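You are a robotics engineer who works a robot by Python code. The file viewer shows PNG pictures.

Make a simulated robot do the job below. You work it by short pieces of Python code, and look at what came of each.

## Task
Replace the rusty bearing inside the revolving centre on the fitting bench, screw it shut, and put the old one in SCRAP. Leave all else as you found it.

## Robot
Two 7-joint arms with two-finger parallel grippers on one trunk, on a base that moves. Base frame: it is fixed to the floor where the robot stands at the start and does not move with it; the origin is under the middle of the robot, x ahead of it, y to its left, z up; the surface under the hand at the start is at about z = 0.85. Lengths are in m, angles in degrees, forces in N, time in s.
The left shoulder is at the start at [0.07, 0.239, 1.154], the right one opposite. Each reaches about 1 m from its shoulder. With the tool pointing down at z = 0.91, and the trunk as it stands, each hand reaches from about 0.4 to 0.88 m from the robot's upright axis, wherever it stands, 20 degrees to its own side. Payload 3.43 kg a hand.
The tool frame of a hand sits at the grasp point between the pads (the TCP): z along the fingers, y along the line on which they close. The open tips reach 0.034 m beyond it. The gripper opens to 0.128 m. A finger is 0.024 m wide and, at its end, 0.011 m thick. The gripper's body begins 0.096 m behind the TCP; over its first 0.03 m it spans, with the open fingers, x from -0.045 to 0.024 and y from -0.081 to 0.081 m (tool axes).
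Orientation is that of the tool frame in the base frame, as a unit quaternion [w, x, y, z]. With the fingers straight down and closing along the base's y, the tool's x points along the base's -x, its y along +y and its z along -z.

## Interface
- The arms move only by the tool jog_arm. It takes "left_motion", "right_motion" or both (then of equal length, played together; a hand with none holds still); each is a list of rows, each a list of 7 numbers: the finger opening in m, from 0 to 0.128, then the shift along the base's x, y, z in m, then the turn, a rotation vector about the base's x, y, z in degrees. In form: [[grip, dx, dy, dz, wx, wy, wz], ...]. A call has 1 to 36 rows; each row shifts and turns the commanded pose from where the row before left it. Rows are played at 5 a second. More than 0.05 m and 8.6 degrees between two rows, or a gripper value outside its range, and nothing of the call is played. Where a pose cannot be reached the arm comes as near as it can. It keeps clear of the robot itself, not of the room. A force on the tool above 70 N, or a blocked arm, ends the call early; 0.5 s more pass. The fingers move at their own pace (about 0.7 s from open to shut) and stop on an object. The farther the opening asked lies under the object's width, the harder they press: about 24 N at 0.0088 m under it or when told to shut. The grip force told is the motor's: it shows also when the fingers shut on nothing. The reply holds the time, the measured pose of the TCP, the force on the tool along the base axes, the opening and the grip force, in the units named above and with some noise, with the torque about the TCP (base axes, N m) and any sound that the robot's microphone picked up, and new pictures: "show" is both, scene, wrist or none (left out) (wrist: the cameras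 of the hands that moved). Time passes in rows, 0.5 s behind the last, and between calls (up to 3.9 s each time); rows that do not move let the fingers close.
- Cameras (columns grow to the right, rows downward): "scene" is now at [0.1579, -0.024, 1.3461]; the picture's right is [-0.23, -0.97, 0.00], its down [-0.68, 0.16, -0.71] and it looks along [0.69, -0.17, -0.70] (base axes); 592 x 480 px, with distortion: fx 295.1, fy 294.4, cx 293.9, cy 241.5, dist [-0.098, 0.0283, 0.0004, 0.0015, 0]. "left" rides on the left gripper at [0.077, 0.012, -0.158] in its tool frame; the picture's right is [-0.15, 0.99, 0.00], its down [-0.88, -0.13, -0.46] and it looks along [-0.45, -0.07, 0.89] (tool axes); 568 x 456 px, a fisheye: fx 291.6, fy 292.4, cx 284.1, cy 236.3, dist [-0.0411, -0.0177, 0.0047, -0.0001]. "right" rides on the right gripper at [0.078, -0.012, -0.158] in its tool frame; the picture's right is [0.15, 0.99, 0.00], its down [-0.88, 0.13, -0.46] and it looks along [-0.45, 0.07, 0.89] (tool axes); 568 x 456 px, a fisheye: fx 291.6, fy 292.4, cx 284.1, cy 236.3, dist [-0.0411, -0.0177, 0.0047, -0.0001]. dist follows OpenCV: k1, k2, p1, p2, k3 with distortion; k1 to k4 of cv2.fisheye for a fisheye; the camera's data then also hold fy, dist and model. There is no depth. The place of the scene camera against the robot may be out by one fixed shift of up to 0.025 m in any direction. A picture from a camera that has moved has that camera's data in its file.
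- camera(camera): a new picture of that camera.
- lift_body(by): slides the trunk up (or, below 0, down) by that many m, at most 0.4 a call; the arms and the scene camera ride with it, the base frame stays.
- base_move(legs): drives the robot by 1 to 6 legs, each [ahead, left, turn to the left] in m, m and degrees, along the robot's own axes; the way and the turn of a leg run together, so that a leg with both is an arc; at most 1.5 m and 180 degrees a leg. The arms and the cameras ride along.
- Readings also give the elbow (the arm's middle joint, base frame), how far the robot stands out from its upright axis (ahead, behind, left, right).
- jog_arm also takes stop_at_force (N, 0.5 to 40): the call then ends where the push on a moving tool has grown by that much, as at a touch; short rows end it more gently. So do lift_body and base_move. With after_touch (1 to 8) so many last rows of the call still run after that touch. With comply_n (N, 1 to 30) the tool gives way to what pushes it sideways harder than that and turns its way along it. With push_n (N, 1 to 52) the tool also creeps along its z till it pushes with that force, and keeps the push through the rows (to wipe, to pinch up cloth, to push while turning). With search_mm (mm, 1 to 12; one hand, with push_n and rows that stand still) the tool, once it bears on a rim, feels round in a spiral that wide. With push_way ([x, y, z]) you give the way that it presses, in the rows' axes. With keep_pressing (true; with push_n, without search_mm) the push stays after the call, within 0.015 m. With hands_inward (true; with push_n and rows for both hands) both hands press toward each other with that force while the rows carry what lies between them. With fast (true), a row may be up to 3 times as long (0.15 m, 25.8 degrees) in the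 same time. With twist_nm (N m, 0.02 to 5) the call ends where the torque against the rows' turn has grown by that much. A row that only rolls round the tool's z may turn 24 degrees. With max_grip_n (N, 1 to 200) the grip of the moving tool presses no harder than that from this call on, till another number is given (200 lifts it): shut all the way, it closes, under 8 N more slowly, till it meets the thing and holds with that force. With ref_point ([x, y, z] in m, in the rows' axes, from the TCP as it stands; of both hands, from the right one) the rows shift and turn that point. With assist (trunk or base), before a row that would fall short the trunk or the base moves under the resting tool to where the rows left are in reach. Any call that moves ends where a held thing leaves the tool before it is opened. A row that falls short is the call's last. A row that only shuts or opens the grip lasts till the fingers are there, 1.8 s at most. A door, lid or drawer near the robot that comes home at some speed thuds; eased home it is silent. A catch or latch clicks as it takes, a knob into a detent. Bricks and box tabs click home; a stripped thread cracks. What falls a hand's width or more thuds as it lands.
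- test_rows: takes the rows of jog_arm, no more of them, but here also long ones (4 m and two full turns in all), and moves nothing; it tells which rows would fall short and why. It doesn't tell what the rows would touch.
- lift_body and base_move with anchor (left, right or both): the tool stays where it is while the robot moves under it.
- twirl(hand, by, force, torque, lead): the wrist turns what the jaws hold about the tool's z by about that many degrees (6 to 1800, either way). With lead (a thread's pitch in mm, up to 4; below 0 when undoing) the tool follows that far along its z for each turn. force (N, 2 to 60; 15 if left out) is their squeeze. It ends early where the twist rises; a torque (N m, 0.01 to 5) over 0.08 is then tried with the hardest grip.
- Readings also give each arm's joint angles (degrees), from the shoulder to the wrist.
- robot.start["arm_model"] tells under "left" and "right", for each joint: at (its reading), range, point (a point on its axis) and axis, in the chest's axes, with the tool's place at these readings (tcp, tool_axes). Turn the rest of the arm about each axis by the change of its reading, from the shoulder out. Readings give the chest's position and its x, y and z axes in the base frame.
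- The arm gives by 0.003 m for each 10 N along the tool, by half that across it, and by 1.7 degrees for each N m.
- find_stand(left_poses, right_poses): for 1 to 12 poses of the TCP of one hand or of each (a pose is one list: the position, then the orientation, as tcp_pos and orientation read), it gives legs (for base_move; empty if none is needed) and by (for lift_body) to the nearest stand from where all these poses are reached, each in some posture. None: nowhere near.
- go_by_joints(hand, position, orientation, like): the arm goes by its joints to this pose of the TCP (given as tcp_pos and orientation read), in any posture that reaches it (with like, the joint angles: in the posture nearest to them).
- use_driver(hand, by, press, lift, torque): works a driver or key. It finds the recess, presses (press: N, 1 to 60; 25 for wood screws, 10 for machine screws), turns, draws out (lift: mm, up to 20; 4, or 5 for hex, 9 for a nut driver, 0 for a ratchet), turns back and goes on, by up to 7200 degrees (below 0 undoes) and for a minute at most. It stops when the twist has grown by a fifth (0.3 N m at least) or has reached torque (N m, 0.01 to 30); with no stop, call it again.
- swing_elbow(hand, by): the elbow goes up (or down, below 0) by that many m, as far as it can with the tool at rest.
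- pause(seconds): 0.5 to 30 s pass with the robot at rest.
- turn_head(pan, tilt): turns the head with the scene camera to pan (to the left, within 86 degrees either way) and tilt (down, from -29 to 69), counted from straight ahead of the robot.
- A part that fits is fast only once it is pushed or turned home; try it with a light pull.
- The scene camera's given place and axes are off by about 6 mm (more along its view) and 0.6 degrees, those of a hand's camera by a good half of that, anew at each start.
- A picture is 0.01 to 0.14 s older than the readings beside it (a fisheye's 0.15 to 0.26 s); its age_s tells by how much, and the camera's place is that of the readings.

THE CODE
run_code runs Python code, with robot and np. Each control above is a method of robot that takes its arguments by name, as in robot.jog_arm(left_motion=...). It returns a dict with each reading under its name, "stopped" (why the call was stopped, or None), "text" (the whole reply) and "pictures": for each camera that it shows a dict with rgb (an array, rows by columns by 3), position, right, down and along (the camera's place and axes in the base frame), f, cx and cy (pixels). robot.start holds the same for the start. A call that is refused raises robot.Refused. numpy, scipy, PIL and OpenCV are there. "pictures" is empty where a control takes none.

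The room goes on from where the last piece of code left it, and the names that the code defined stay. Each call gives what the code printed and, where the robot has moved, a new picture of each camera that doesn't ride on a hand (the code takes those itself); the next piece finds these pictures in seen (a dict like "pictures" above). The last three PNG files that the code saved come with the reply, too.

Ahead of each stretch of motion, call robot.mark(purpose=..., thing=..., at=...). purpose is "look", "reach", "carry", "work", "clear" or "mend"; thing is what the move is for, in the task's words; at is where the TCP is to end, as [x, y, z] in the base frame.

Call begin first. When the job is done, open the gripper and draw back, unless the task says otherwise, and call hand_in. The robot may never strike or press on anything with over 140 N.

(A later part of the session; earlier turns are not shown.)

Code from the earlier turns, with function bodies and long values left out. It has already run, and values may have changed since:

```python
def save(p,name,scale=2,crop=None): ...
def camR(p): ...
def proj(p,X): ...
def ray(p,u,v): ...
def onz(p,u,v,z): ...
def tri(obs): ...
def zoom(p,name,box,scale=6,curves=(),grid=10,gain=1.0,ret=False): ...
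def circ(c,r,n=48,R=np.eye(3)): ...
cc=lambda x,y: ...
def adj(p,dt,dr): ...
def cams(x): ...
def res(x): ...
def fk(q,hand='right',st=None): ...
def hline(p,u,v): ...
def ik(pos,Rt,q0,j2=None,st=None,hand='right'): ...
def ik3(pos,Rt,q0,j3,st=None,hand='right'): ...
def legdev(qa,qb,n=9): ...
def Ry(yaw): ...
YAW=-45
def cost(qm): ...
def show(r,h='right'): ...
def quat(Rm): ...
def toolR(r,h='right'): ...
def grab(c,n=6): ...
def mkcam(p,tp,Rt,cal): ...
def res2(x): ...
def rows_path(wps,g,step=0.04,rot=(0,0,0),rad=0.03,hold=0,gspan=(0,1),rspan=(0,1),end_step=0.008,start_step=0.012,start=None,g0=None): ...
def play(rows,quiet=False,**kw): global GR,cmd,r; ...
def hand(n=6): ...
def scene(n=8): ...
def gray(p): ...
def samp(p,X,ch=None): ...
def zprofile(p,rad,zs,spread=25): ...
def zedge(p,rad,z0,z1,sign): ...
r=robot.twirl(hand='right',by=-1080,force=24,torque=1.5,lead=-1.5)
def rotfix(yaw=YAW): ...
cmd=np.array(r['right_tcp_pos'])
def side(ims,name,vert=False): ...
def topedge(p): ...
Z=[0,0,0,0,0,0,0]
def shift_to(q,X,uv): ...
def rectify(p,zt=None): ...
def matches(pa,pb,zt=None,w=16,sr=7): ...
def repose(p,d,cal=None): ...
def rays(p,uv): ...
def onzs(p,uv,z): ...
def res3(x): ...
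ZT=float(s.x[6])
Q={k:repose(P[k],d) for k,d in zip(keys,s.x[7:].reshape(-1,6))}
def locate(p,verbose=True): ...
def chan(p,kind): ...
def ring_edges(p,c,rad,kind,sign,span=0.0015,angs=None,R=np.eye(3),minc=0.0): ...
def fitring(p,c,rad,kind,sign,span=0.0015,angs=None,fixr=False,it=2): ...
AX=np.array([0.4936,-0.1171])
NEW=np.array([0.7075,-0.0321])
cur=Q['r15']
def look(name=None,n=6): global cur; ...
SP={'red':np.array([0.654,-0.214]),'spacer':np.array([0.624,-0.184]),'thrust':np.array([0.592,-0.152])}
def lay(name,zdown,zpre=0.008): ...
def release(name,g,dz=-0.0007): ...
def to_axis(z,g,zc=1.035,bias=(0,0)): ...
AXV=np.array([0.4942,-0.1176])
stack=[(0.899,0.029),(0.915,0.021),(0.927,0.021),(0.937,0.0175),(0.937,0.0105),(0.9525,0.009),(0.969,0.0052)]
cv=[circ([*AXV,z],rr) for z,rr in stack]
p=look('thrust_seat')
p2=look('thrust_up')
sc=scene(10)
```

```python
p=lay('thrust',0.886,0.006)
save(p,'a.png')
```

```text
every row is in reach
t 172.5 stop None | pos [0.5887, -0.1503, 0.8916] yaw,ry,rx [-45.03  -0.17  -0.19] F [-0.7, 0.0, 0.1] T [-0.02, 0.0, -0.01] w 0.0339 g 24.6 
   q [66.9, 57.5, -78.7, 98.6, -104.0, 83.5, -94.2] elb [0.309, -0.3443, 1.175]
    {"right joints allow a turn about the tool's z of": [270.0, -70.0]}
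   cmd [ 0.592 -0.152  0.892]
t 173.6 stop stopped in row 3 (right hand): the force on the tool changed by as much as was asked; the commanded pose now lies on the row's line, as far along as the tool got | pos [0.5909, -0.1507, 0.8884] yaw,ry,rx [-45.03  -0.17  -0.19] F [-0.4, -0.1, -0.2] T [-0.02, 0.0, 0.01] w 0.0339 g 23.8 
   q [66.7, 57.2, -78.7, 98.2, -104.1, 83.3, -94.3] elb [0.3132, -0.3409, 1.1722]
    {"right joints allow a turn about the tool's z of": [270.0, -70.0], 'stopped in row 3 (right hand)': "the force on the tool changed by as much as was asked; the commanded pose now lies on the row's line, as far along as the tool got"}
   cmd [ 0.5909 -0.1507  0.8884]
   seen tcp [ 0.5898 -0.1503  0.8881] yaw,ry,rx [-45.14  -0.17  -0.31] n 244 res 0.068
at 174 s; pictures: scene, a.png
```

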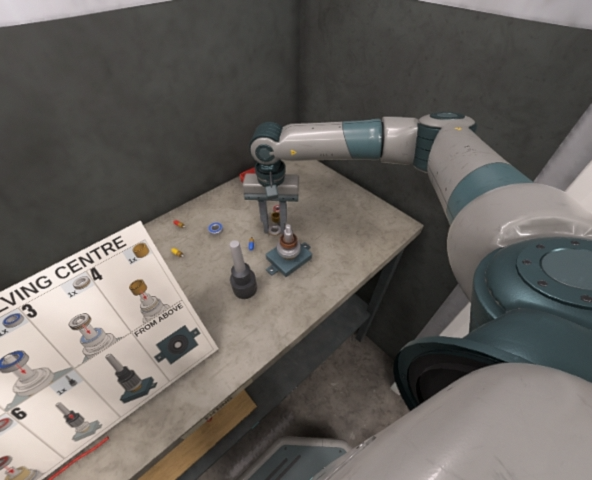

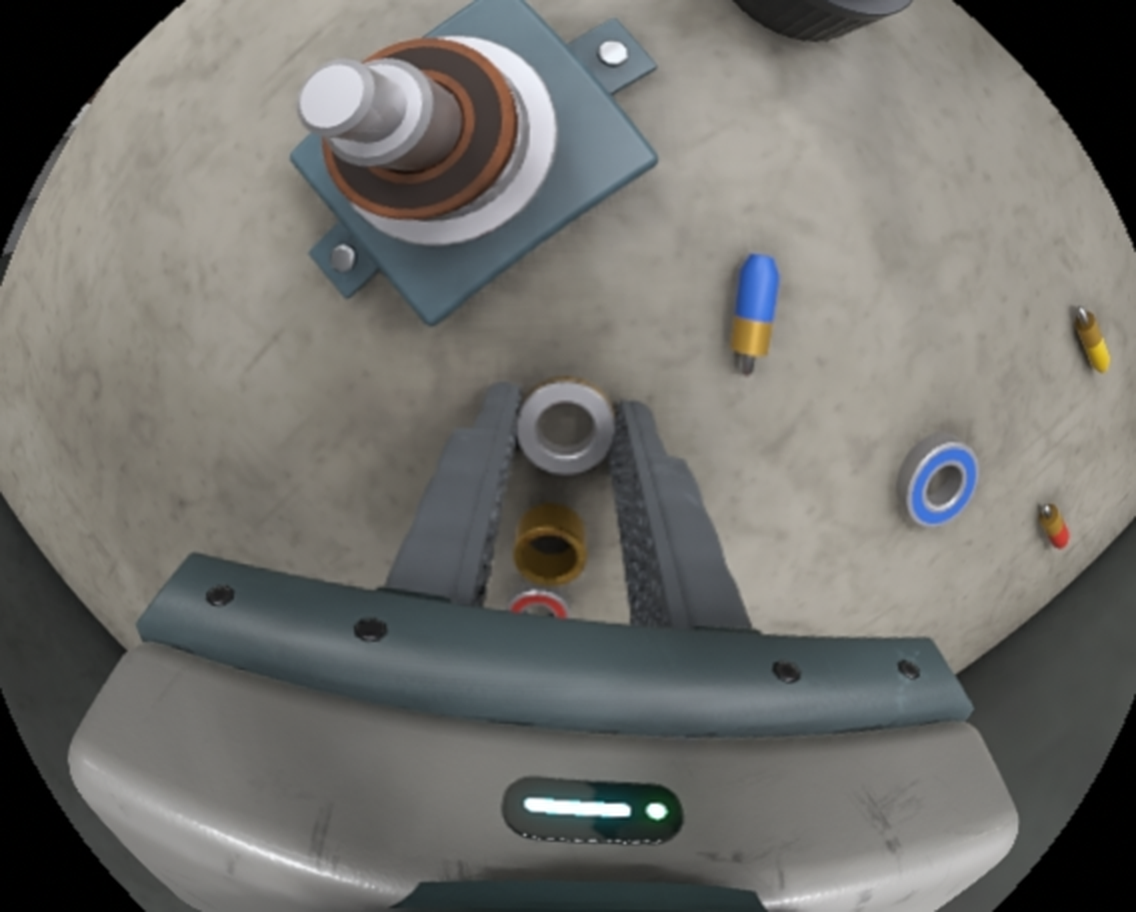

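```python
robot.mark(purpose="clear", thing="thrust bearing", at=[*SP['thrust'],0.95])
p=release('thrust',0.056,-0.0005)
robot.mark(purpose="reach", thing="rusty bearing", at=[*AX,0.953])
to_axis(0.954,0.056,bias=(0.001,-0.001))
p=look('ru0')
for k in ('thrust_free','thrust_down','ru0','thrust_up'):
    print(k,fitring(Q[k],[*AXV,0.925],0.0185,'warm',1,0.0015),fitring(Q[k],[*AXV,0.970],0.0058,'gray',-1,0.001))
print(tri([(Q[k],*proj(Q[k],fitring(Q[k],[*AXV,0.925],0.0185,'warm',1,0.0015)[0])[0]) for k in ('thrust_free','ru0')]))
stack=[(0.899,0.029),(0.913,0.021),(0.925,0.021),(0.925,0.01),(0.951,0.01),(0.9525,0.006),(0.970,0.005)]
cv=[circ([*AXV,z],rr) for z,rr in stack]
sc=scene(10)
side([zoom(p,'',(240,155,327,260),6,c,gain=1.2,ret=True) for c in ([],cv)]+[zoom(sc,'',(268,205,308,268),9,gain=1.3,ret=True)],'a.png')
zoom(Q['thrust_free'],'b.png',(140,10,290,130),7,cv)
```

```text
t 174.6 stop None | pos [0.5911, -0.149, 0.8877] yaw,ry,rx [-45.03  -0.06  -0.15] F [0.9, 0.8, -0.7] T [0.0, -0.01, 0.0] w 0.0556 g 0.1 
   q [66.6, 57.0, -78.7, 98.0, -104.0, 83.3, -94.4] elb [0.3122, -0.3419, 1.1744]
    {'left_mean force': [-0.56, -0.27, -0.16], 'right_mean force': [-0.15, -0.34, 0.07], "right joints allow a turn about the tool's z of": [270.0, -70.0]}
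   cmd [ 0.5909 -0.1507  0.8879]
   seen tcp [ 0.5907 -0.1495  0.8877] yaw,ry,rx [-45.14  -0.13  -0.2 ] n 237 res 0.064
t 177.7 stop None | pos [0.4941, -0.1179, 0.953] yaw,ry,rx [-45.28  -0.17  -0.19] F [-1.3, -0.2, 0.1] T [0.0, 0.01, 0.02] w 0.0556 g 0.0 
   q [69.1, 65.0, -77.1, 120.9, -101.0, 89.2, -79.9] elb [0.2712, -0.3728, 1.204]
    {'left_mean force': [-0.14, 0.31, -0.13], 'right_mean force': [0.14, -0.12, 0.02], "right joints allow a turn about the tool's z of": [250.0, -90.0]}
   cmd [ 0.4946 -0.1181  0.954 ]
   seen tcp [ 0.4935 -0.1169  0.953 ] yaw,ry,rx [-45.12  -0.13  -0.23] n 454 res 0.042
thrust_free (array([ 0.4942, -0.1177,  0.925 ]), np.float64(0.01857), 47, np.float64(0.059)) (array([ 0.4938, -0.1178,  0.97  ]), np.float64(0.00559), 37, np.float64(0.233))
thrust_down (array([ 0.4942, -0.1177,  0.925 ]), np.float64(0.01858), 45, np.float64(0.012)) (array([ 0.4942, -0.118 ,  0.97  ]), np.float64(0.00541), 31, np.float64(0.17))
ru0 (array([ 0.494 , -0.1175,  0.925 ]), np.float64(0.01834), 43, np.float64(0.09)) (array([ 0.4936, -0.1183,  0.97  ]), np.float64(0.00584), 34, np.float64(0.192))
thrust_up (array([ 0.4938, -0.1174,  0.925 ]), np.float64(0.01801), 46, np.float64(0.114)) (array([ 0.4954, -0.1174,  0.97  ]), np.float64(0.00609), 17, np.float64(0.179))
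(array([ 0.4941, -0.1176,  0.9247]), [array([ 0.2, -0.1]), array([-0.1,  0.1])])
at 178 s; pictures: scene, a.png, b.png
```

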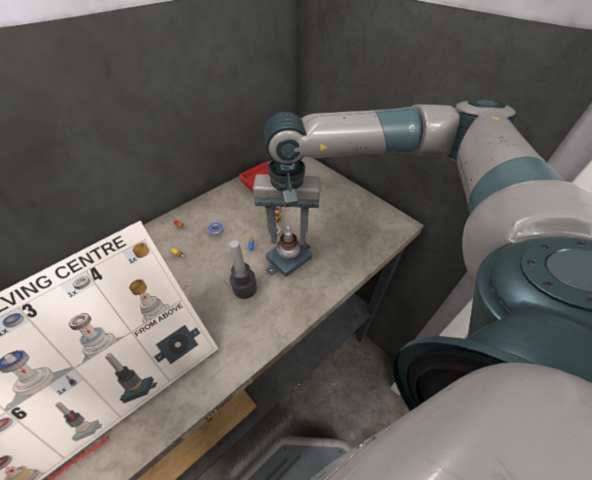

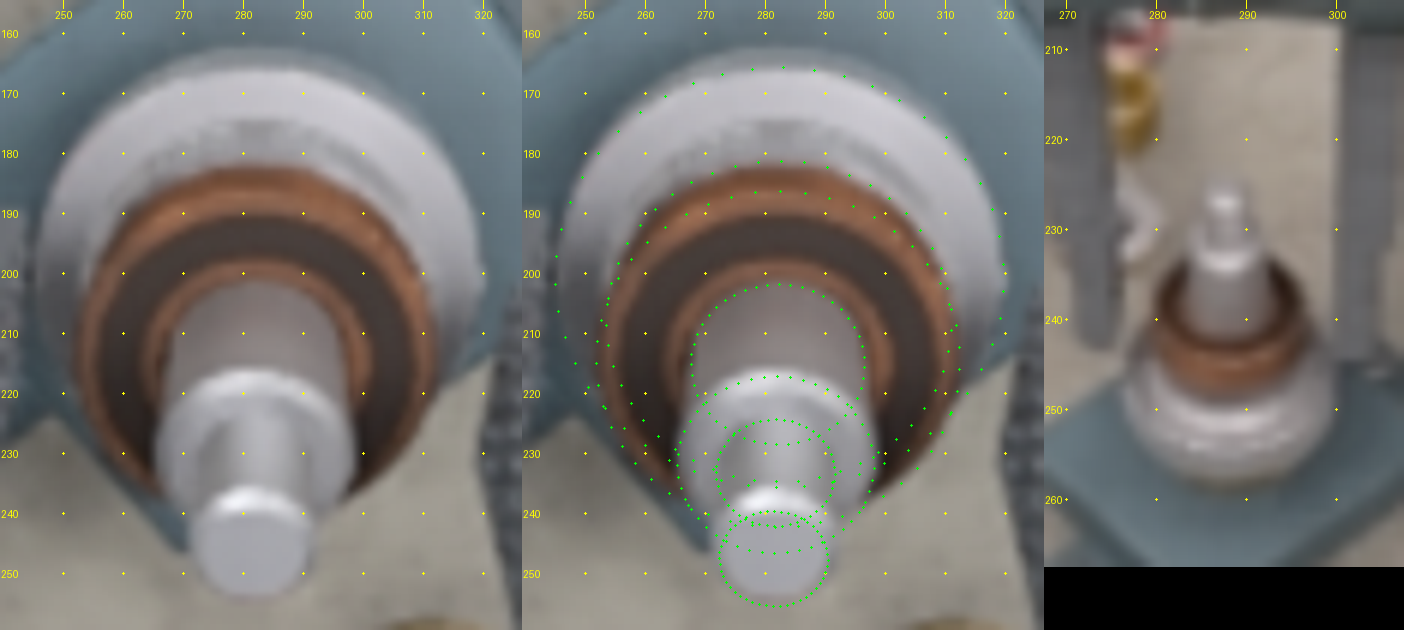

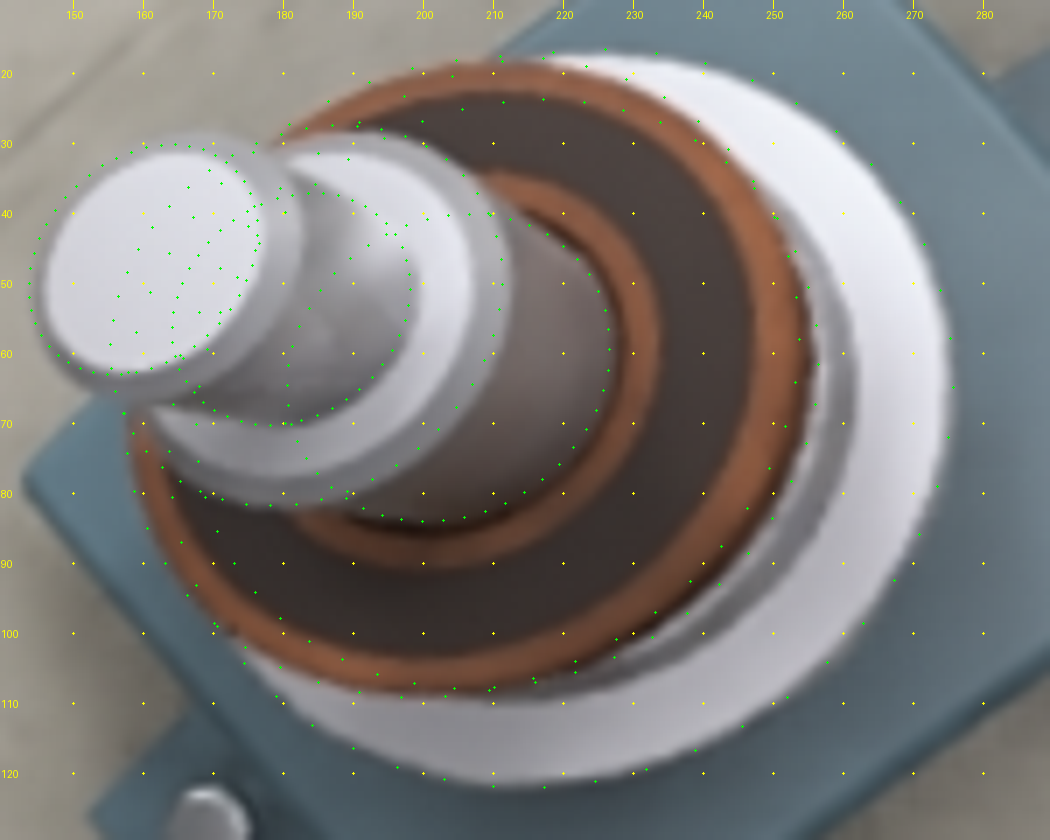

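```python
play([[0.047,0,0,0,0,0,0]]+[Z]*4)
p=look('rusty_seat')
TR=np.array([0.762,-0.263])
if 0.039<r['right_width']<0.0435:
    robot.mark(purpose="carry", thing="rusty bearing", at=[*TR,0.891])
    play(rows_path([cmd+[0,0,0.074]],0.0,step=0.012,start_step=0.003,end_step=0.008,hold=2))
p2=look('rusty_up')
sc=scene(10)
side([zoom(q,'',(240,145,327,255),6,gain=1.2,ret=True) for q in (p,p2)]+[zoom(sc,'',(268,205,308,268),9,gain=1.3,ret=True)],'a.png')
rows=rows_path([[*TR,cmd[2]],[*TR,0.889]],0.0,step=0.045,start_step=0.015,rad=0.09,end_step=0.008,hold=1)
print(robot.test_rows(right_motion=rows)['text'])
zoom(Q['r1c'],'b.png',(180,165,260,250),8,[circ([*TR,0.85],0.021),circ([*TR,0.875],0.039)])
```

```text
t 179.3 stop None | pos [0.494, -0.118, 0.9529] yaw,ry,rx [-45.18   0.11   0.04] F [-1.0, 0.3, 0.3] T [0.06, 0.02, -0.02] w 0.0414 g 23.8 
   q [69.1, 65.0, -77.1, 120.6, -100.7, 89.2, -80.2] elb [0.2712, -0.3728, 1.204]
    {'left_mean force': [0.07, 0.17, -0.11], 'right_mean force': [-0.06, 0.22, 0.25], "right joints allow a turn about the tool's z of": [250.0, -90.0]}
   cmd [ 0.4946 -0.1181  0.954 ]
   seen tcp [ 0.4936 -0.1171  0.9528] yaw,ry,rx [-45.12   0.12   0.  ] n 459 res 0.042
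t 181.6 stop None | pos [0.4932, -0.1183, 1.0285] yaw,ry,rx [-45.18   0.11   0.04] F [0.1, 0.1, -0.9] T [-0.01, -0.03, -0.01] w 0.0414 g 23.9 
   q [75.7, 65.3, -72.5, 121.9, -92.9, 96.8, -79.4] elb [0.2723, -0.3743, 1.2281]
    {'left_mean force': [-0.07, -0.03, 0.15], 'right_mean force': [0.37, 0.1, -0.25], "right joints allow a turn about the tool's z of": [250.0, -90.0]}
   cmd [ 0.4946 -0.1181  1.028 ]
   seen tcp [ 0.4945 -0.1178  1.0278] yaw,ry,rx [-45.13  -0.04  -0.02] n 513 res 0.036
every row is in reach
at 182 s; pictures: scene, a.png, b.png
```

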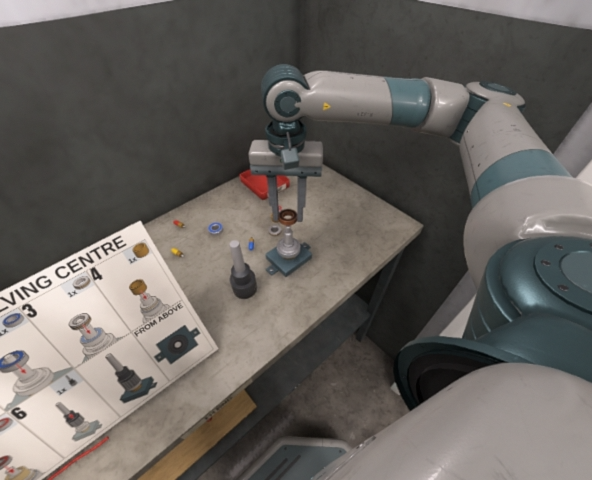

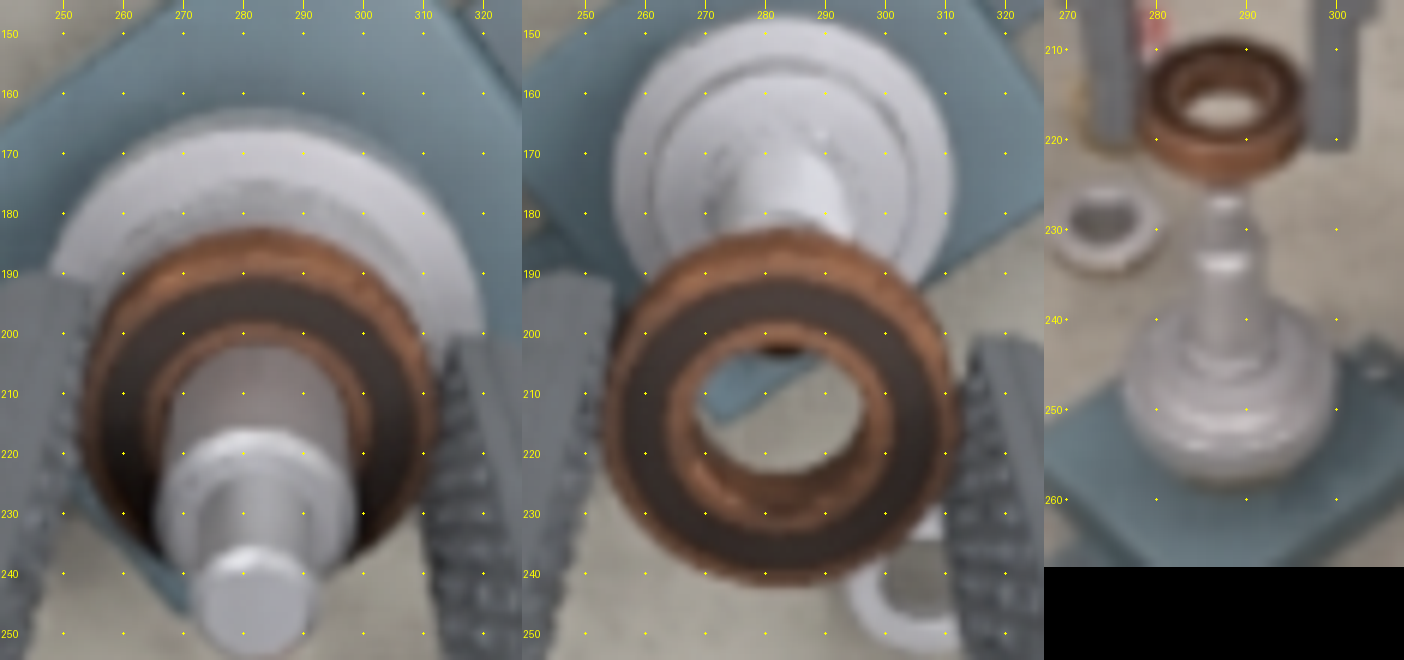

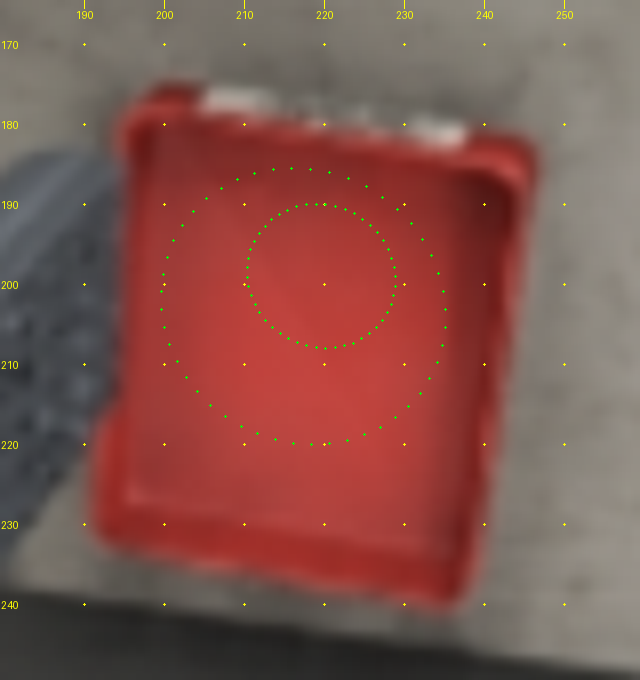

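```python
SP['rusty']=np.array([0.761,-0.262])
rows=rows_path([[*SP['rusty'],cmd[2]],[*SP['rusty'],0.897]],0.0,step=0.045,start_step=0.015,rad=0.08,end_step=0.008,hold=1)
play(rows)
if r['stopped'] is None: play([[0,0,0,-0.0025,0,0,0]]*6,stop_at_force=3)
p=hand(); save(p,'a.png')
```

```text
t 185.3 stop None | pos [0.7607, -0.2614, 0.8981] yaw,ry,rx [-45.18   0.04  -0.11] F [-0.1, 0.3, -0.4] T [-0.04, 0.01, 0.01] w 0.0414 g 23.9 
   q [74.9, 36.7, -76.0, 37.6, -101.3, 83.2, -134.7] elb [0.4219, -0.2285, 1.1832]
    {"right joints allow a turn about the tool's z of": [310.0, -30.0]}
   cmd [ 0.761 -0.262  0.897]
t 186.8 stop stopped in row 5 (right hand): the force on the tool changed by as much as was asked; the commanded pose now lies on the row's line, as far along as the tool got | pos [0.7611, -0.2607, 0.8913] yaw,ry,rx [-45.18   0.04  -0.11] F [-0.4, 0.0, 0.0] T [-0.03, 0.01, 0.0] w 0.0414 g 23.8 
   q [74.5, 36.0, -76.1, 36.2, -101.2, 82.5, -135.5] elb [0.4231, -0.2255, 1.1807]
    {"right joints allow a turn about the tool's z of": [310.0, -30.0], 'stopped in row 5 (right hand)': "the force on the tool changed by as much as was asked; the commanded pose now lies on the row's line, as far along as the tool got"}
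   cmd [ 0.7611 -0.2607  0.8913]
at 187 s; pictures: scene, a.png
```

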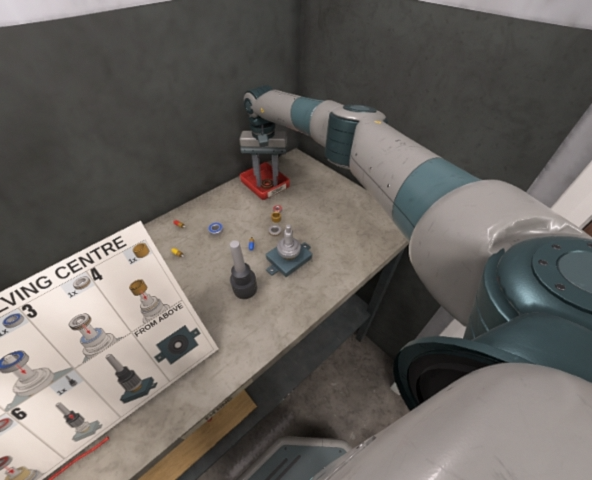

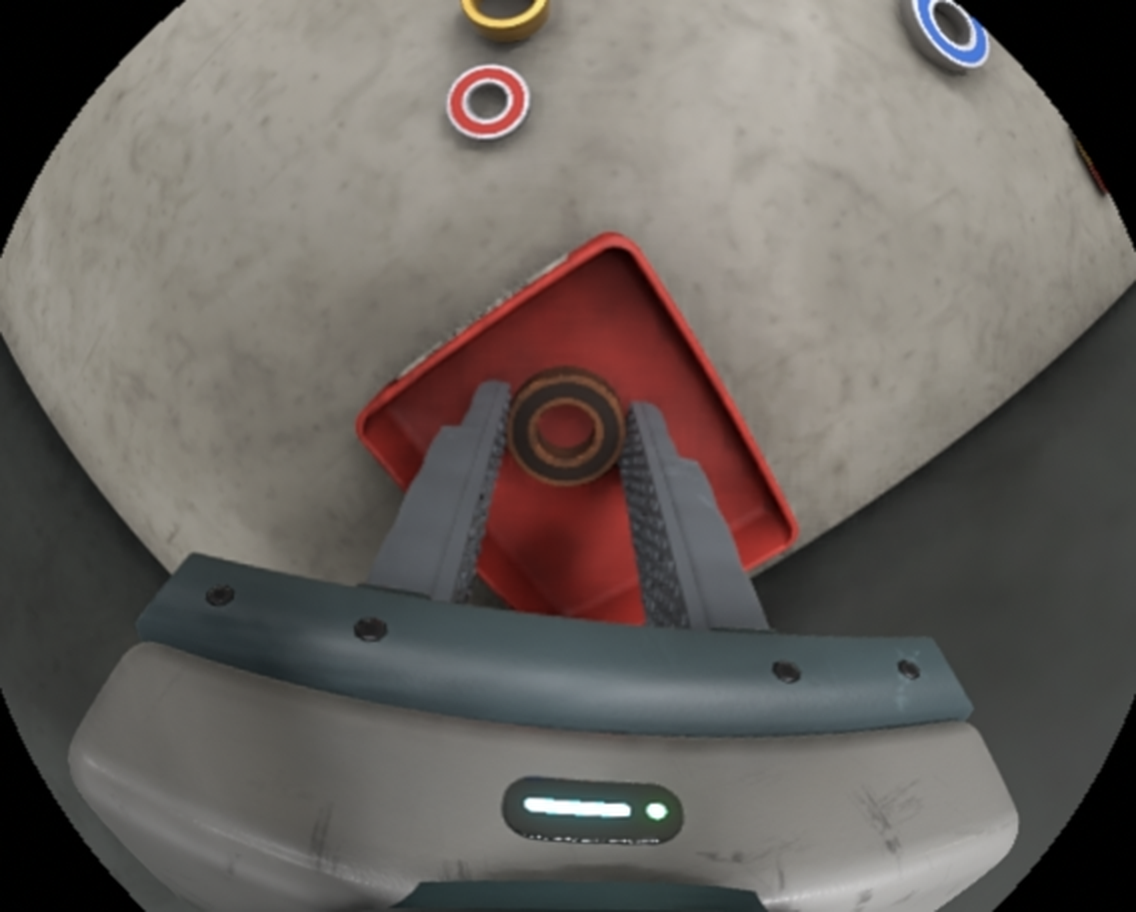

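```python
robot.mark(purpose="clear", thing="rusty bearing", at=[*SP['rusty'],0.95])
play([[0.054,0,0,0,0,0,0]]*2)
OFF=np.array([-0.0006,0.0005])
tgt=NEW+OFF
robot.mark(purpose="reach", thing="new bearing", at=[*tgt,0.887])
rows=rows_path([[cmd[0],cmd[1],0.97],[*tgt,0.97],[*tgt,0.8885]],0.054,step=0.045,start_step=0.012,rot=rotfix(),rad=[0.04,0.055],end_step=0.006,hold=3)
t=robot.test_rows(right_motion=rows)['text']; assert 'every row' in t,t
play(rows)
p=look('new0')
print(fitring(p,[*NEW,ZT+0.012],0.0185,'blue',-1,0.003))
save(p,'a.png')
```

```text
t 187.5 stop None | pos [0.7613, -0.261, 0.8915] yaw,ry,rx [-45.18   0.11   0.04] F [0.3, -0.3, 0.2] T [0.0, -0.04, -0.02] w 0.0543 g 0.1 
   q [74.5, 35.9, -76.1, 35.9, -101.2, 82.6, -135.7] elb [0.4247, -0.2209, 1.1799]
    {'left_mean force': [-0.08, 0.03, -0.05], 'right_mean force': [-0.11, -0.01, -0.2], "right joints allow a turn about the tool's z of": [310.0, -30.0]}
   cmd [ 0.7611 -0.2607  0.8913]
t 191.6 stop None | pos [0.7086, -0.0353, 0.8887] yaw,ry,rx [-45.18  -0.15   0.06] F [0.4, 0.1, 0.0] T [0.01, 0.0, 0.0] w 0.0543 g 0.1 
   q [71.1, 35.4, -78.7, 75.4, -105.1, 85.8, -95.9] elb [0.4195, -0.2192, 1.1571]
    {'left_mean force': [0.09, 0.17, -0.18], 'right_mean force': [-0.05, -0.05, 0.03], "right joints allow a turn about the tool's z of": [290.0, -70.0]}
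   cmd [ 0.7069 -0.0316  0.8885]
   seen tcp [ 0.7071 -0.0338  0.8883] yaw,ry,rx [-45.1   -0.27   0.11] n 199 res 0.101
(array([ 0.7074, -0.0322,  0.859 ]), np.float64(0.0186), 48, np.float64(0.013))
at 192 s; pictures: scene, a.png
```

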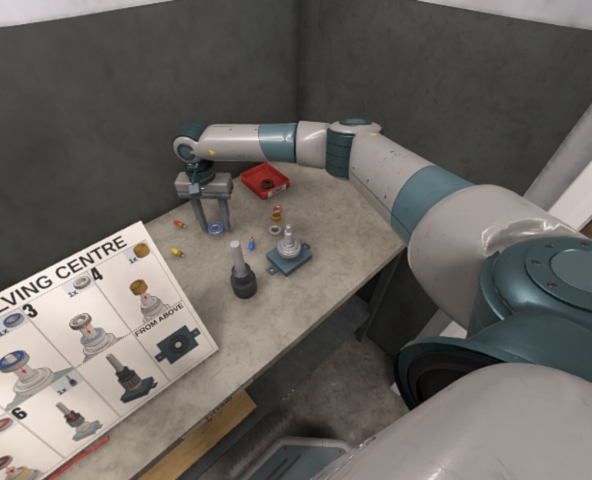

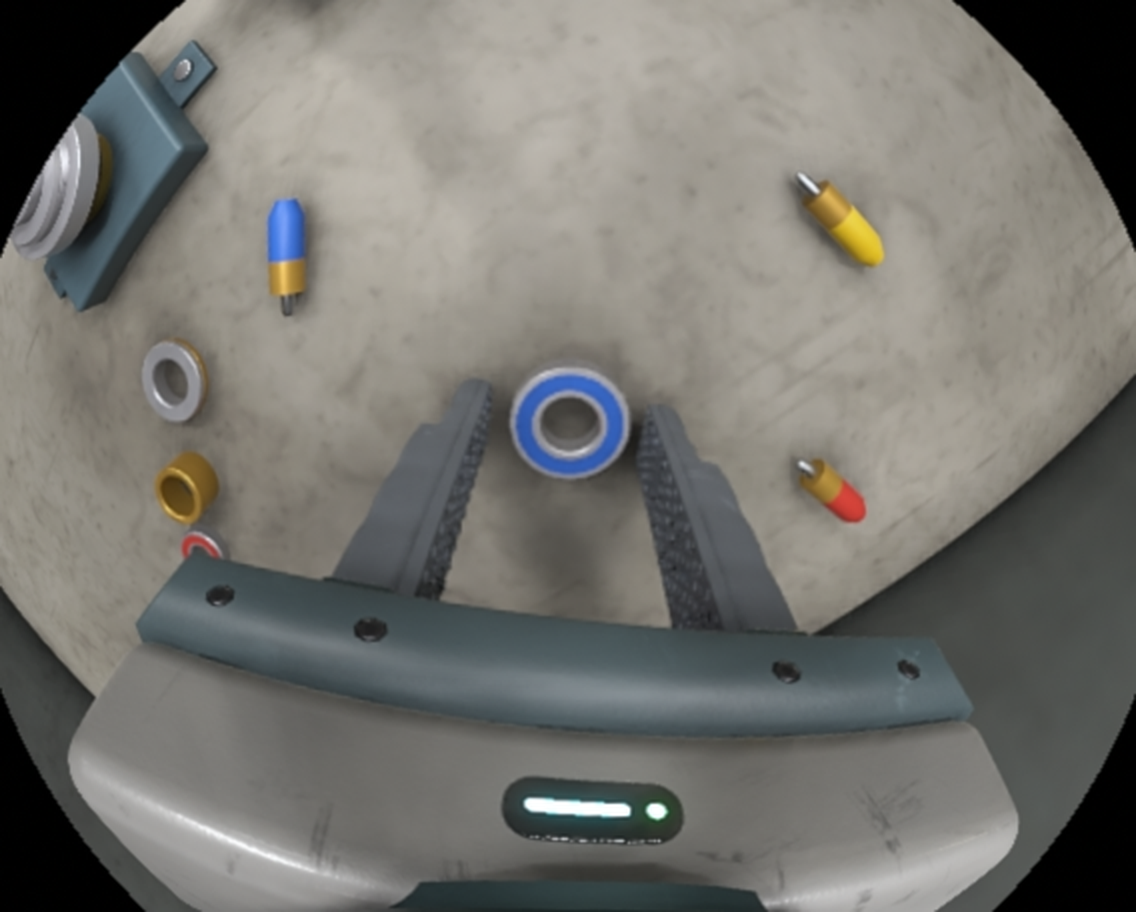

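```python
play([[0.048,-0.0002,0.0017,-0.0013,0,0,0],[0.048,0,0,0,0,0,0]]+[Z]*4)
p=look('new_grip')
c=fitring(p,[*NEW,ZT+0.012],0.0185,'blue',-1,0.003); print(c)
INH=p['Rt'].T@(c[0]-p['tp']); print('in hand',INH)
q=Q['rusty_seat']; print('rusty in hand',q['Rt'].T@(fitring(q,[*AXV,0.9249],0.0185,'warm',1)[0]-q['tp']))
assert 0.039<r['right_width']<0.0435
tgt=AXV-(Ry(YAW)@INH)[:2]
robot.mark(purpose="carry", thing="new bearing", at=[*tgt,0.953])
rows=rows_path([[cmd[0],cmd[1],1.045],[*tgt,1.045],[*tgt,1.016]],0.0,step=0.045,start_step=0.012,rot=rotfix(),rad=[0.09,0.025],end_step=0.006,hold=3)
t=robot.test_rows(right_motion=rows)['text']; assert 'every row' in t,t
play(rows)
p=look('new_above')
def held(p,rad,kind,sign,**kw):
    c0=p['tp']+p['Rt']@INH; c=fitring(p,c0,rad,kind,sign,**kw)
    print('   part',c[0],'r',c[1],'off axis mm',np.round((c[0][:2]-AXV)*1000,2),'slip mm',np.round((c[0]-c0)[:2]*1000,2)); return c[0]
c=held(p,0.0185,'blue',-1)
zoom(p,'a.png',(240,145,327,255),7,gain=1.2)
```

```text
t 193.3 stop None | pos [0.7062, -0.0312, 0.8868] yaw,ry,rx [-45.13  -0.15   0.06] F [-0.7, 0.3, 1.2] T [-0.07, -0.02, -0.02] w 0.0408 g 24.1 
   q [71.1, 35.0, -78.7, 75.1, -105.1, 85.9, -95.9] elb [0.4182, -0.2159, 1.156]
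    {'left_mean force': [-0.17, 0.01, -0.02], 'right_mean force': [-0.15, 0.17, 0.49], "right joints allow a turn about the tool's z of": [290.0, -70.0]}
   cmd [ 0.7067 -0.0299  0.8872]
   seen tcp [ 0.7071 -0.0312  0.8866] yaw,ry,rx [-45.1   -0.09   0.12] n 202 res 0.109
(array([ 0.7079, -0.0316,  0.859 ]), np.float64(0.0186), 48, np.float64(0.015))
in hand [-0.0009  0.0002  0.0277]
rusty in hand [-0.001   0.0002  0.0279]
t 196.6 stop None | pos [0.4933, -0.1176, 1.0151] yaw,ry,rx [-45.13  -0.09   0.21] F [-0.8, 0.5, -1.8] T [0.02, 0.01, -0.02] w 0.0408 g 23.8 
   q [73.3, 65.6, -72.0, 122.1, -94.5, 95.7, -79.7] elb [0.2668, -0.377, 1.2201]
    {'left_mean force': [0.02, 0.03, 0.48], 'right_mean force': [0.32, -0.13, -0.56], "right joints allow a turn about the tool's z of": [250.0, -90.0]}
   cmd [ 0.4934 -0.1171  1.016 ]
   seen tcp [ 0.4923 -0.119   1.0153] yaw,ry,rx [-45.1   -0.13   0.18] n 515 res 0.034
   part [ 0.4932 -0.1194  0.9876] r 0.0186 off axis mm [-1.02 -1.79] slip mm [ 0.06 -0.04]
at 197 s; pictures: scene, a.png
```

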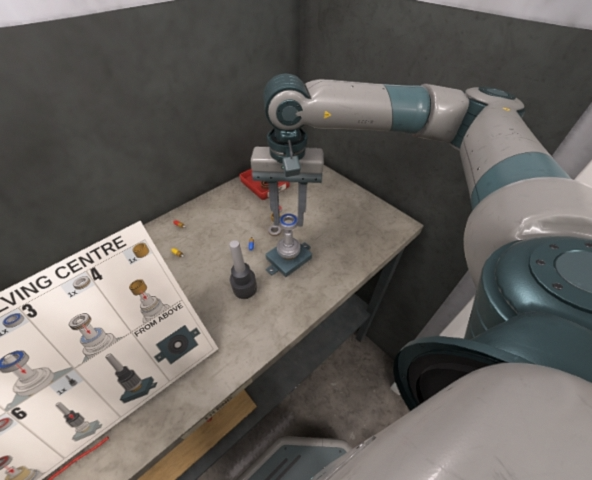

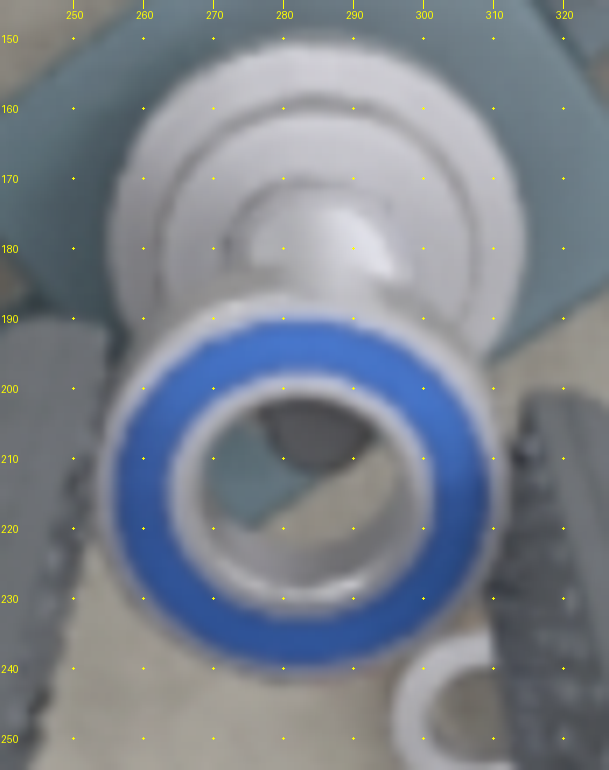

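```python
def nudge(c,z,gain=0.75,hold=3):
    e=(AXV-c[:2])*gain; dz=z-cur['tp'][2]
    n=max(2,int(np.ceil(abs(dz)/0.005)))
    rows=[[0.0,*(e if i==0 else (0,0)),dz/n,0,0,0] for i in range(n)]
    return play([[float(v) for v in row] for row in rows]+[Z]*hold,stop_at_force=6)
nudge(c,0.9955)
p=look('new_pre'); c=held(p,0.0185,'blue',-1)
zoom(p,'a.png',(240,145,327,255),7,gain=1.2)
```

```text
t 198.2 stop None | pos [0.4934, -0.1186, 0.9947] yaw,ry,rx [-45.13  -0.09   0.21] F [0.2, 0.4, -1.0] T [0.02, -0.01, -0.04] w 0.0408 g 23.7 
   q [71.3, 65.3, -72.8, 121.7, -96.6, 93.9, -79.9] elb [0.2678, -0.375, 1.2148]
    {'left_mean force': [-0.5, -0.14, 0.27], 'right_mean force': [-0.11, 0.01, -0.66], "right joints allow a turn about the tool's z of": [250.0, -90.0]}
   cmd [ 0.4942 -0.1158  0.9962]
   seen tcp [ 0.4941 -0.1177  0.9953] yaw,ry,rx [-45.1   -0.11   0.17] n 492 res 0.042
   part [ 0.495  -0.1181  0.9676] r 0.01857 off axis mm [ 0.78 -0.47] slip mm [ 0.05 -0.01]
at 198 s; pictures: scene, a.png
```

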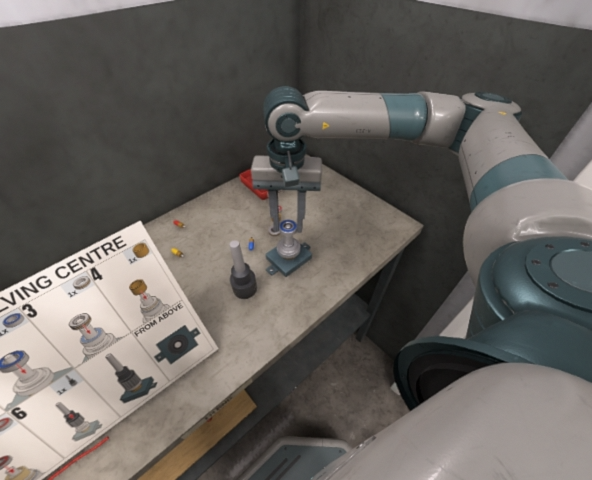

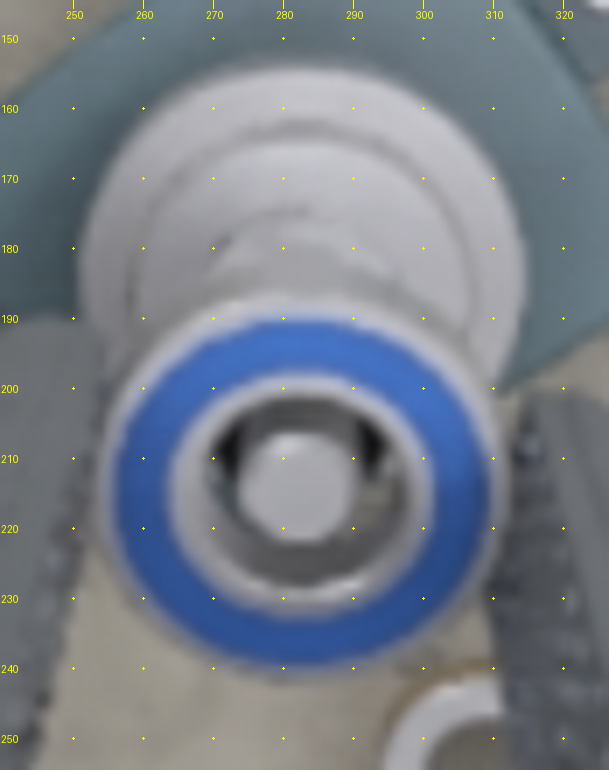

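```python
def insert(c,zseat,gain=0.7,force=9,over=0.007,slow=4):
    e=(AXV-c[:2])*gain; dz=cur['tp'][2]-zseat+over
    steps=[0.001]+[0.002]*slow
    tail=[0.002]*5
    rem=dz-sum(steps)-sum(tail)
    if rem>0:
        n=int(np.ceil(rem/0.0045)); steps+=[rem/n]*n
    steps+=tail
    rows=[[0.0,*(map(float,e) if i==0 else (0,0)),-float(s),0,0,0] for i,s in enumerate(steps)]
    return play(rows+[Z]*2,stop_at_force=force)
insert(c,0.9526)
p=look('new_seat'); c=held(p,0.0185,'blue',-1)
side([zoom(q,'',(240,145,327,255),6,gain=1.2,ret=True) for q in (Q['rusty_seat'],p)],'a.png')
```

```text
t 202.2 stop stopped in row 17 (right hand): the force on the tool changed by as much as was asked; the commanded pose now lies on the row's line, as far along as the tool got | pos [0.4948, -0.1165, 0.9522] yaw,ry,rx [-45.13  -0.09   0.21] F [-2.2, -0.2, 1.4] T [-0.02, 0.04, 0.0] w 0.0408 g 24.2 
   q [66.9, 64.8, -74.4, 120.6, -101.2, 89.9, -80.5] elb [0.2673, -0.3731, 1.1974]
    {"right joints allow a turn about the tool's z of": [250.0, -90.0], 'stopped in row 17 (right hand)': "the force on the tool changed by as much as was asked; the commanded pose now lies on the row's line, as far along as the tool got"}
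   cmd [ 0.4948 -0.1165  0.9522]
   seen tcp [ 0.494  -0.1173  0.9521] yaw,ry,rx [-45.1   -0.04   0.16] n 456 res 0.044
   part [ 0.4948 -0.1177  0.9245] r 0.01853 off axis mm [ 0.63 -0.06] slip mm [0.01 0.01]
at 202 s; pictures: scene, a.png
```

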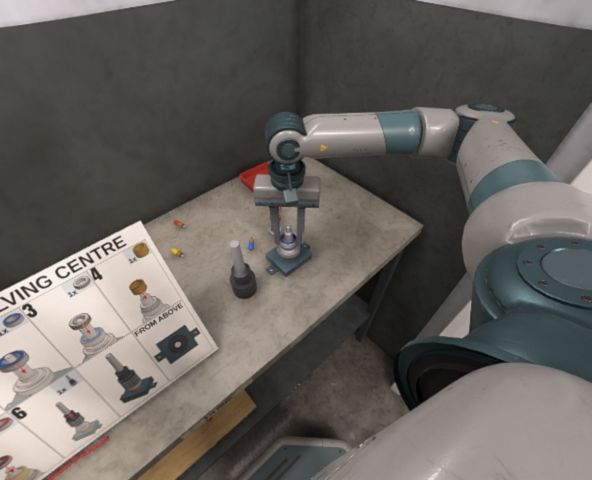

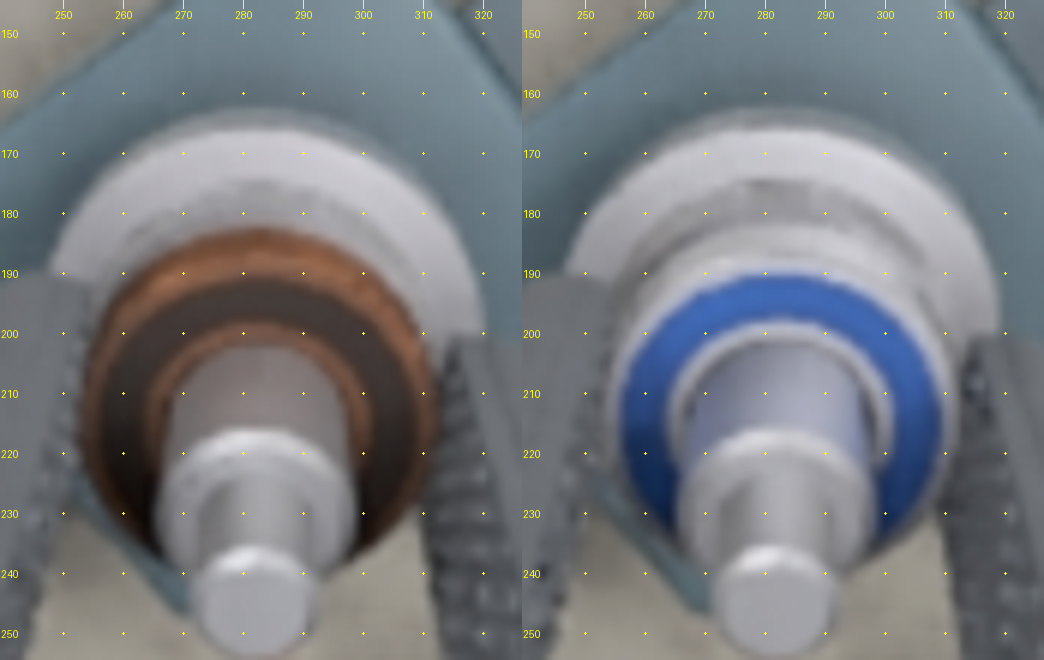

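```python
robot.mark(purpose="clear", thing="new bearing", at=[*AX,1.0])
play([[0.054,-0.0003,0,0,0,0,0],[0.054,0,0,0,0,0,0]])
print([fitring(Q[k],[0.591,-0.151,ZT+0.011],0.0172,'blue',-1,0.002) for k in ('thrust_free','new0','new_grip')])
print([fitring(Q[k],[0.6255,-0.185,ZT+0.0165],0.0135,'warm',-1,0.002,angs=np.arange(-130,30,6)) for k in ('thrust_free','spacer_free','new0')])
def fetch(tgt,z,g,zc=1.01):
    rows=rows_path([[cmd[0],cmd[1],zc],[*tgt,zc],[*tgt,z]],g,step=0.045,start_step=0.012,rot=rotfix(),rad=[0.03,0.07],end_step=0.006,hold=3,gspan=(0.4,1))
    t=robot.test_rows(right_motion=rows)['text']; assert 'every row' in t,t
    play(rows)
tgt=np.array([0.5900,-0.1503])
robot.mark(purpose="reach", thing="thrust bearing", at=[*tgt,0.8875])
fetch(tgt+[0.001,-0.0007],0.8885,0.05)
p=look('th1')
print(fitring(p,[0.591,-0.151,ZT+0.011],0.0172,'blue',-1,0.002))
side([zoom(q,'',(235,160,332,255),6,gain=1.2,ret=True) for q in (Q['thrust_free'],p)],'a.png')
```

```text
t 203.0 stop None | pos [0.4936, -0.116, 0.9532] yaw,ry,rx [-45.18   0.02   0.26] F [0.5, -0.1, -0.9] T [0.02, 0.01, -0.02] w 0.0538 g 0.1 
   q [66.9, 64.9, -74.4, 120.7, -101.1, 89.9, -80.4] elb [0.2661, -0.3714, 1.1985]
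    {"right joints allow a turn about the tool's z of": [250.0, -90.0]}
   cmd [ 0.4945 -0.1165  0.9522]
[(array([ 0.5905, -0.1509,  0.858 ]), np.float64(0.01741), 48, np.float64(0.266)), (array([ 0.5913, -0.1496,  0.858 ]), np.float64(0.01715), 48, np.float64(0.6)), (array([ 0.5917, -0.1492,  0.858 ]), np.float64(0.01793), 48, np.float64(0.393))]
[(array([ 0.6271, -0.1856,  0.8635]), np.float64(0.01407), 27, np.float64(0.07)), (array([ 0.6272, -0.1858,  0.8635]), np.float64(0.01412), 27, np.float64(0.076)), (array([ 0.6264, -0.1861,  0.8635]), np.float64(0.01432), 27, np.float64(0.136))]
t 205.8 stop None | pos [0.5902, -0.1512, 0.8886] yaw,ry,rx [-44.67  -0.12  -0.3 ] F [-0.4, -0.5, -1.0] T [0.02, -0.01, 0.01] w 0.0499 g 0.1 
   q [64.6, 56.9, -75.9, 97.9, -105.0, 84.6, -95.3] elb [0.3078, -0.3403, 1.1673]
    {'left_mean force': [-0.36, 0.27, 0.06], 'right_mean force': [0.52, -0.07, -0.03], "right joints allow a turn about the tool's z of": [270.0, -70.0]}
   cmd [ 0.591  -0.151   0.8885]
   seen tcp [ 0.5899 -0.1508  0.8882] yaw,ry,rx [-44.63  -0.07  -0.36] n 245 res 0.069
(array([ 0.5905, -0.1507,  0.858 ]), np.float64(0.01739), 48, np.float64(0.221))
at 206 s; pictures: scene, a.png
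```

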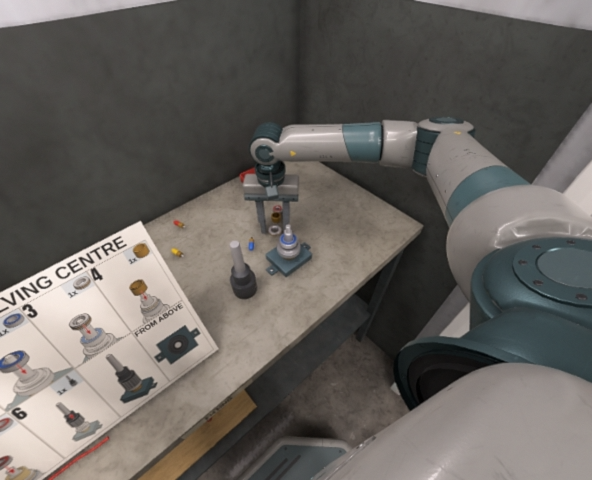

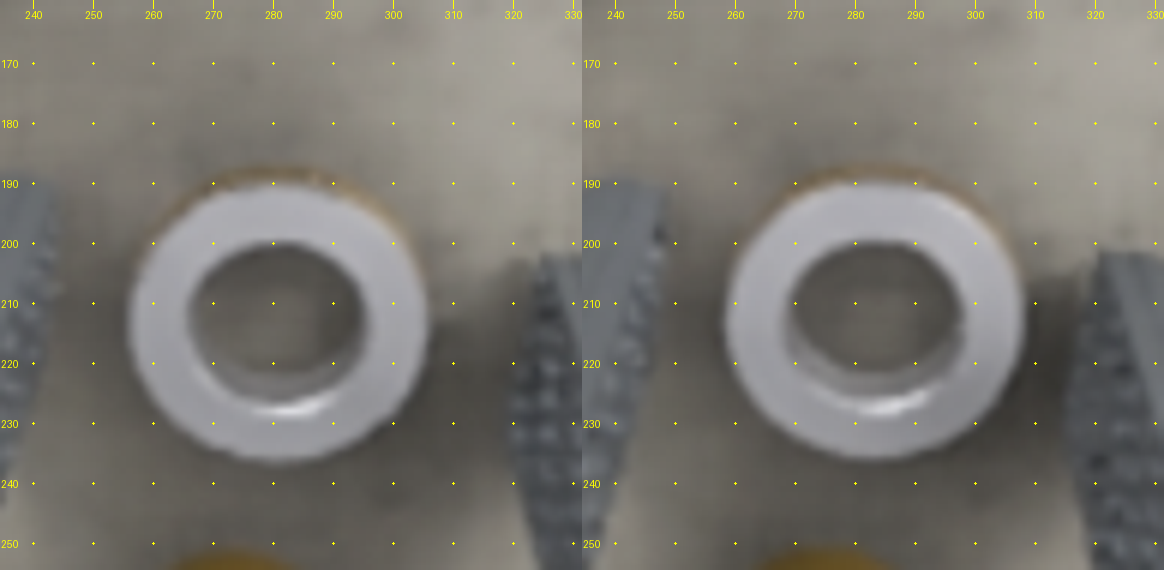

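```python
play([[0.04,0,0,0,0,0,0]]+[Z]*4)
p=look('th_grip')
c=fitring(p,[0.5905,-0.151,ZT+0.011],0.0172,'gray',-1,0.0015); print(c, fitring(p,[0.5905,-0.151,ZT+0.011],0.0105,'gray',1,0.0012,angs=np.arange(30,241,6)))
INH=p['Rt'].T@(c[0]-p['tp']); print('in hand',INH)
q=Q['thrust_seat']; print('then',q['Rt'].T@(np.array([*AXV,0.936])-q['tp']))
assert 0.032<r['right_width']<0.036
def over_spindle(z,zc=1.045,rad=(0.06,0.025)):
    tgt=AXV-(Ry(YAW)@INH)[:2]+[0.0007,0]
    rows=rows_path([[cmd[0],cmd[1],zc],[*tgt,zc],[*tgt,z]],0.0,step=0.045,start_step=0.012,rot=rotfix(),rad=list(rad),end_step=0.006,hold=3)
    t=robot.test_rows(right_motion=rows)['text']; assert 'every row' in t,t
    play(rows)
robot.mark(purpose="carry", thing="thrust bearing", at=[*AX,0.966])
over_spindle(1.017)
p=look('th_above')
def pred(p):
    c0=p['tp']+p['Rt']@INH; print('   predicted off axis mm',np.round((c0[:2]-AXV)*1000,2)); return c0
c=pred(p)
side([zoom(q,'',(240,145,327,255),6,[circ(q['tp']+q['Rt']@INH,0.0175)],gain=1.2,ret=True) for q in (Q['th_grip'],p)],'a.png')
```

```text
t 207.4 stop None | pos [0.59, -0.151, 0.889] yaw,ry,rx [-44.67  -0.02  -0.26] F [-1.4, -0.2, 0.3] T [-0.02, -0.01, -0.03] w 0.0343 g 23.3 
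   q [64.7, 56.9, -75.9, 97.8, -104.9, 84.6, -95.4] elb [0.3078, -0.3403, 1.1673]
    {'left_mean force': [0.04, 0.07, -0.19], 'right_mean force': [-0.33, 0.24, 0.5], "right joints allow a turn about the tool's z of": [270.0, -70.0]}
   cmd [ 0.591  -0.151   0.8885]
   seen tcp [ 0.5902 -0.1509  0.888 ] yaw,ry,rx [-44.64   0.01  -0.3 ] n 250 res 0.069
(array([ 0.5905, -0.1514,  0.858 ]), np.float64(0.01718), 48, np.float64(0.157)) (array([ 0.5905, -0.1511,  0.858 ]), np.float64(0.01038), 36, np.float64(0.089))
in hand [-0.0004 -0.      0.0301]
then [-0.0014 -0.0002  0.0303]
t 210.3 stop None | pos [0.4951, -0.1172, 1.018] yaw,ry,rx [-45.03  -0.26   0.02] F [-0.5, 0.5, -1.0] T [-0.01, 0.05, 0.04] w 0.0343 g 23.8 
   q [73.0, 65.1, -71.2, 122.0, -94.6, 96.3, -79.5] elb [0.272, -0.3749, 1.2208]
    {'left_mean force': [-0.12, -0.09, 0.03], 'right_mean force': [0.18, 0.11, -0.85], "right joints allow a turn about the tool's z of": [250.0, -90.0]}
   cmd [ 0.4946 -0.1173  1.017 ]
   seen tcp [ 0.4948 -0.1167  1.0174] yaw,ry,rx [-45.1   -0.27   0.08] n 519 res 0.036
   predicted off axis mm [1.05 0.62]
at 210 s; pictures: scene, a.png
```

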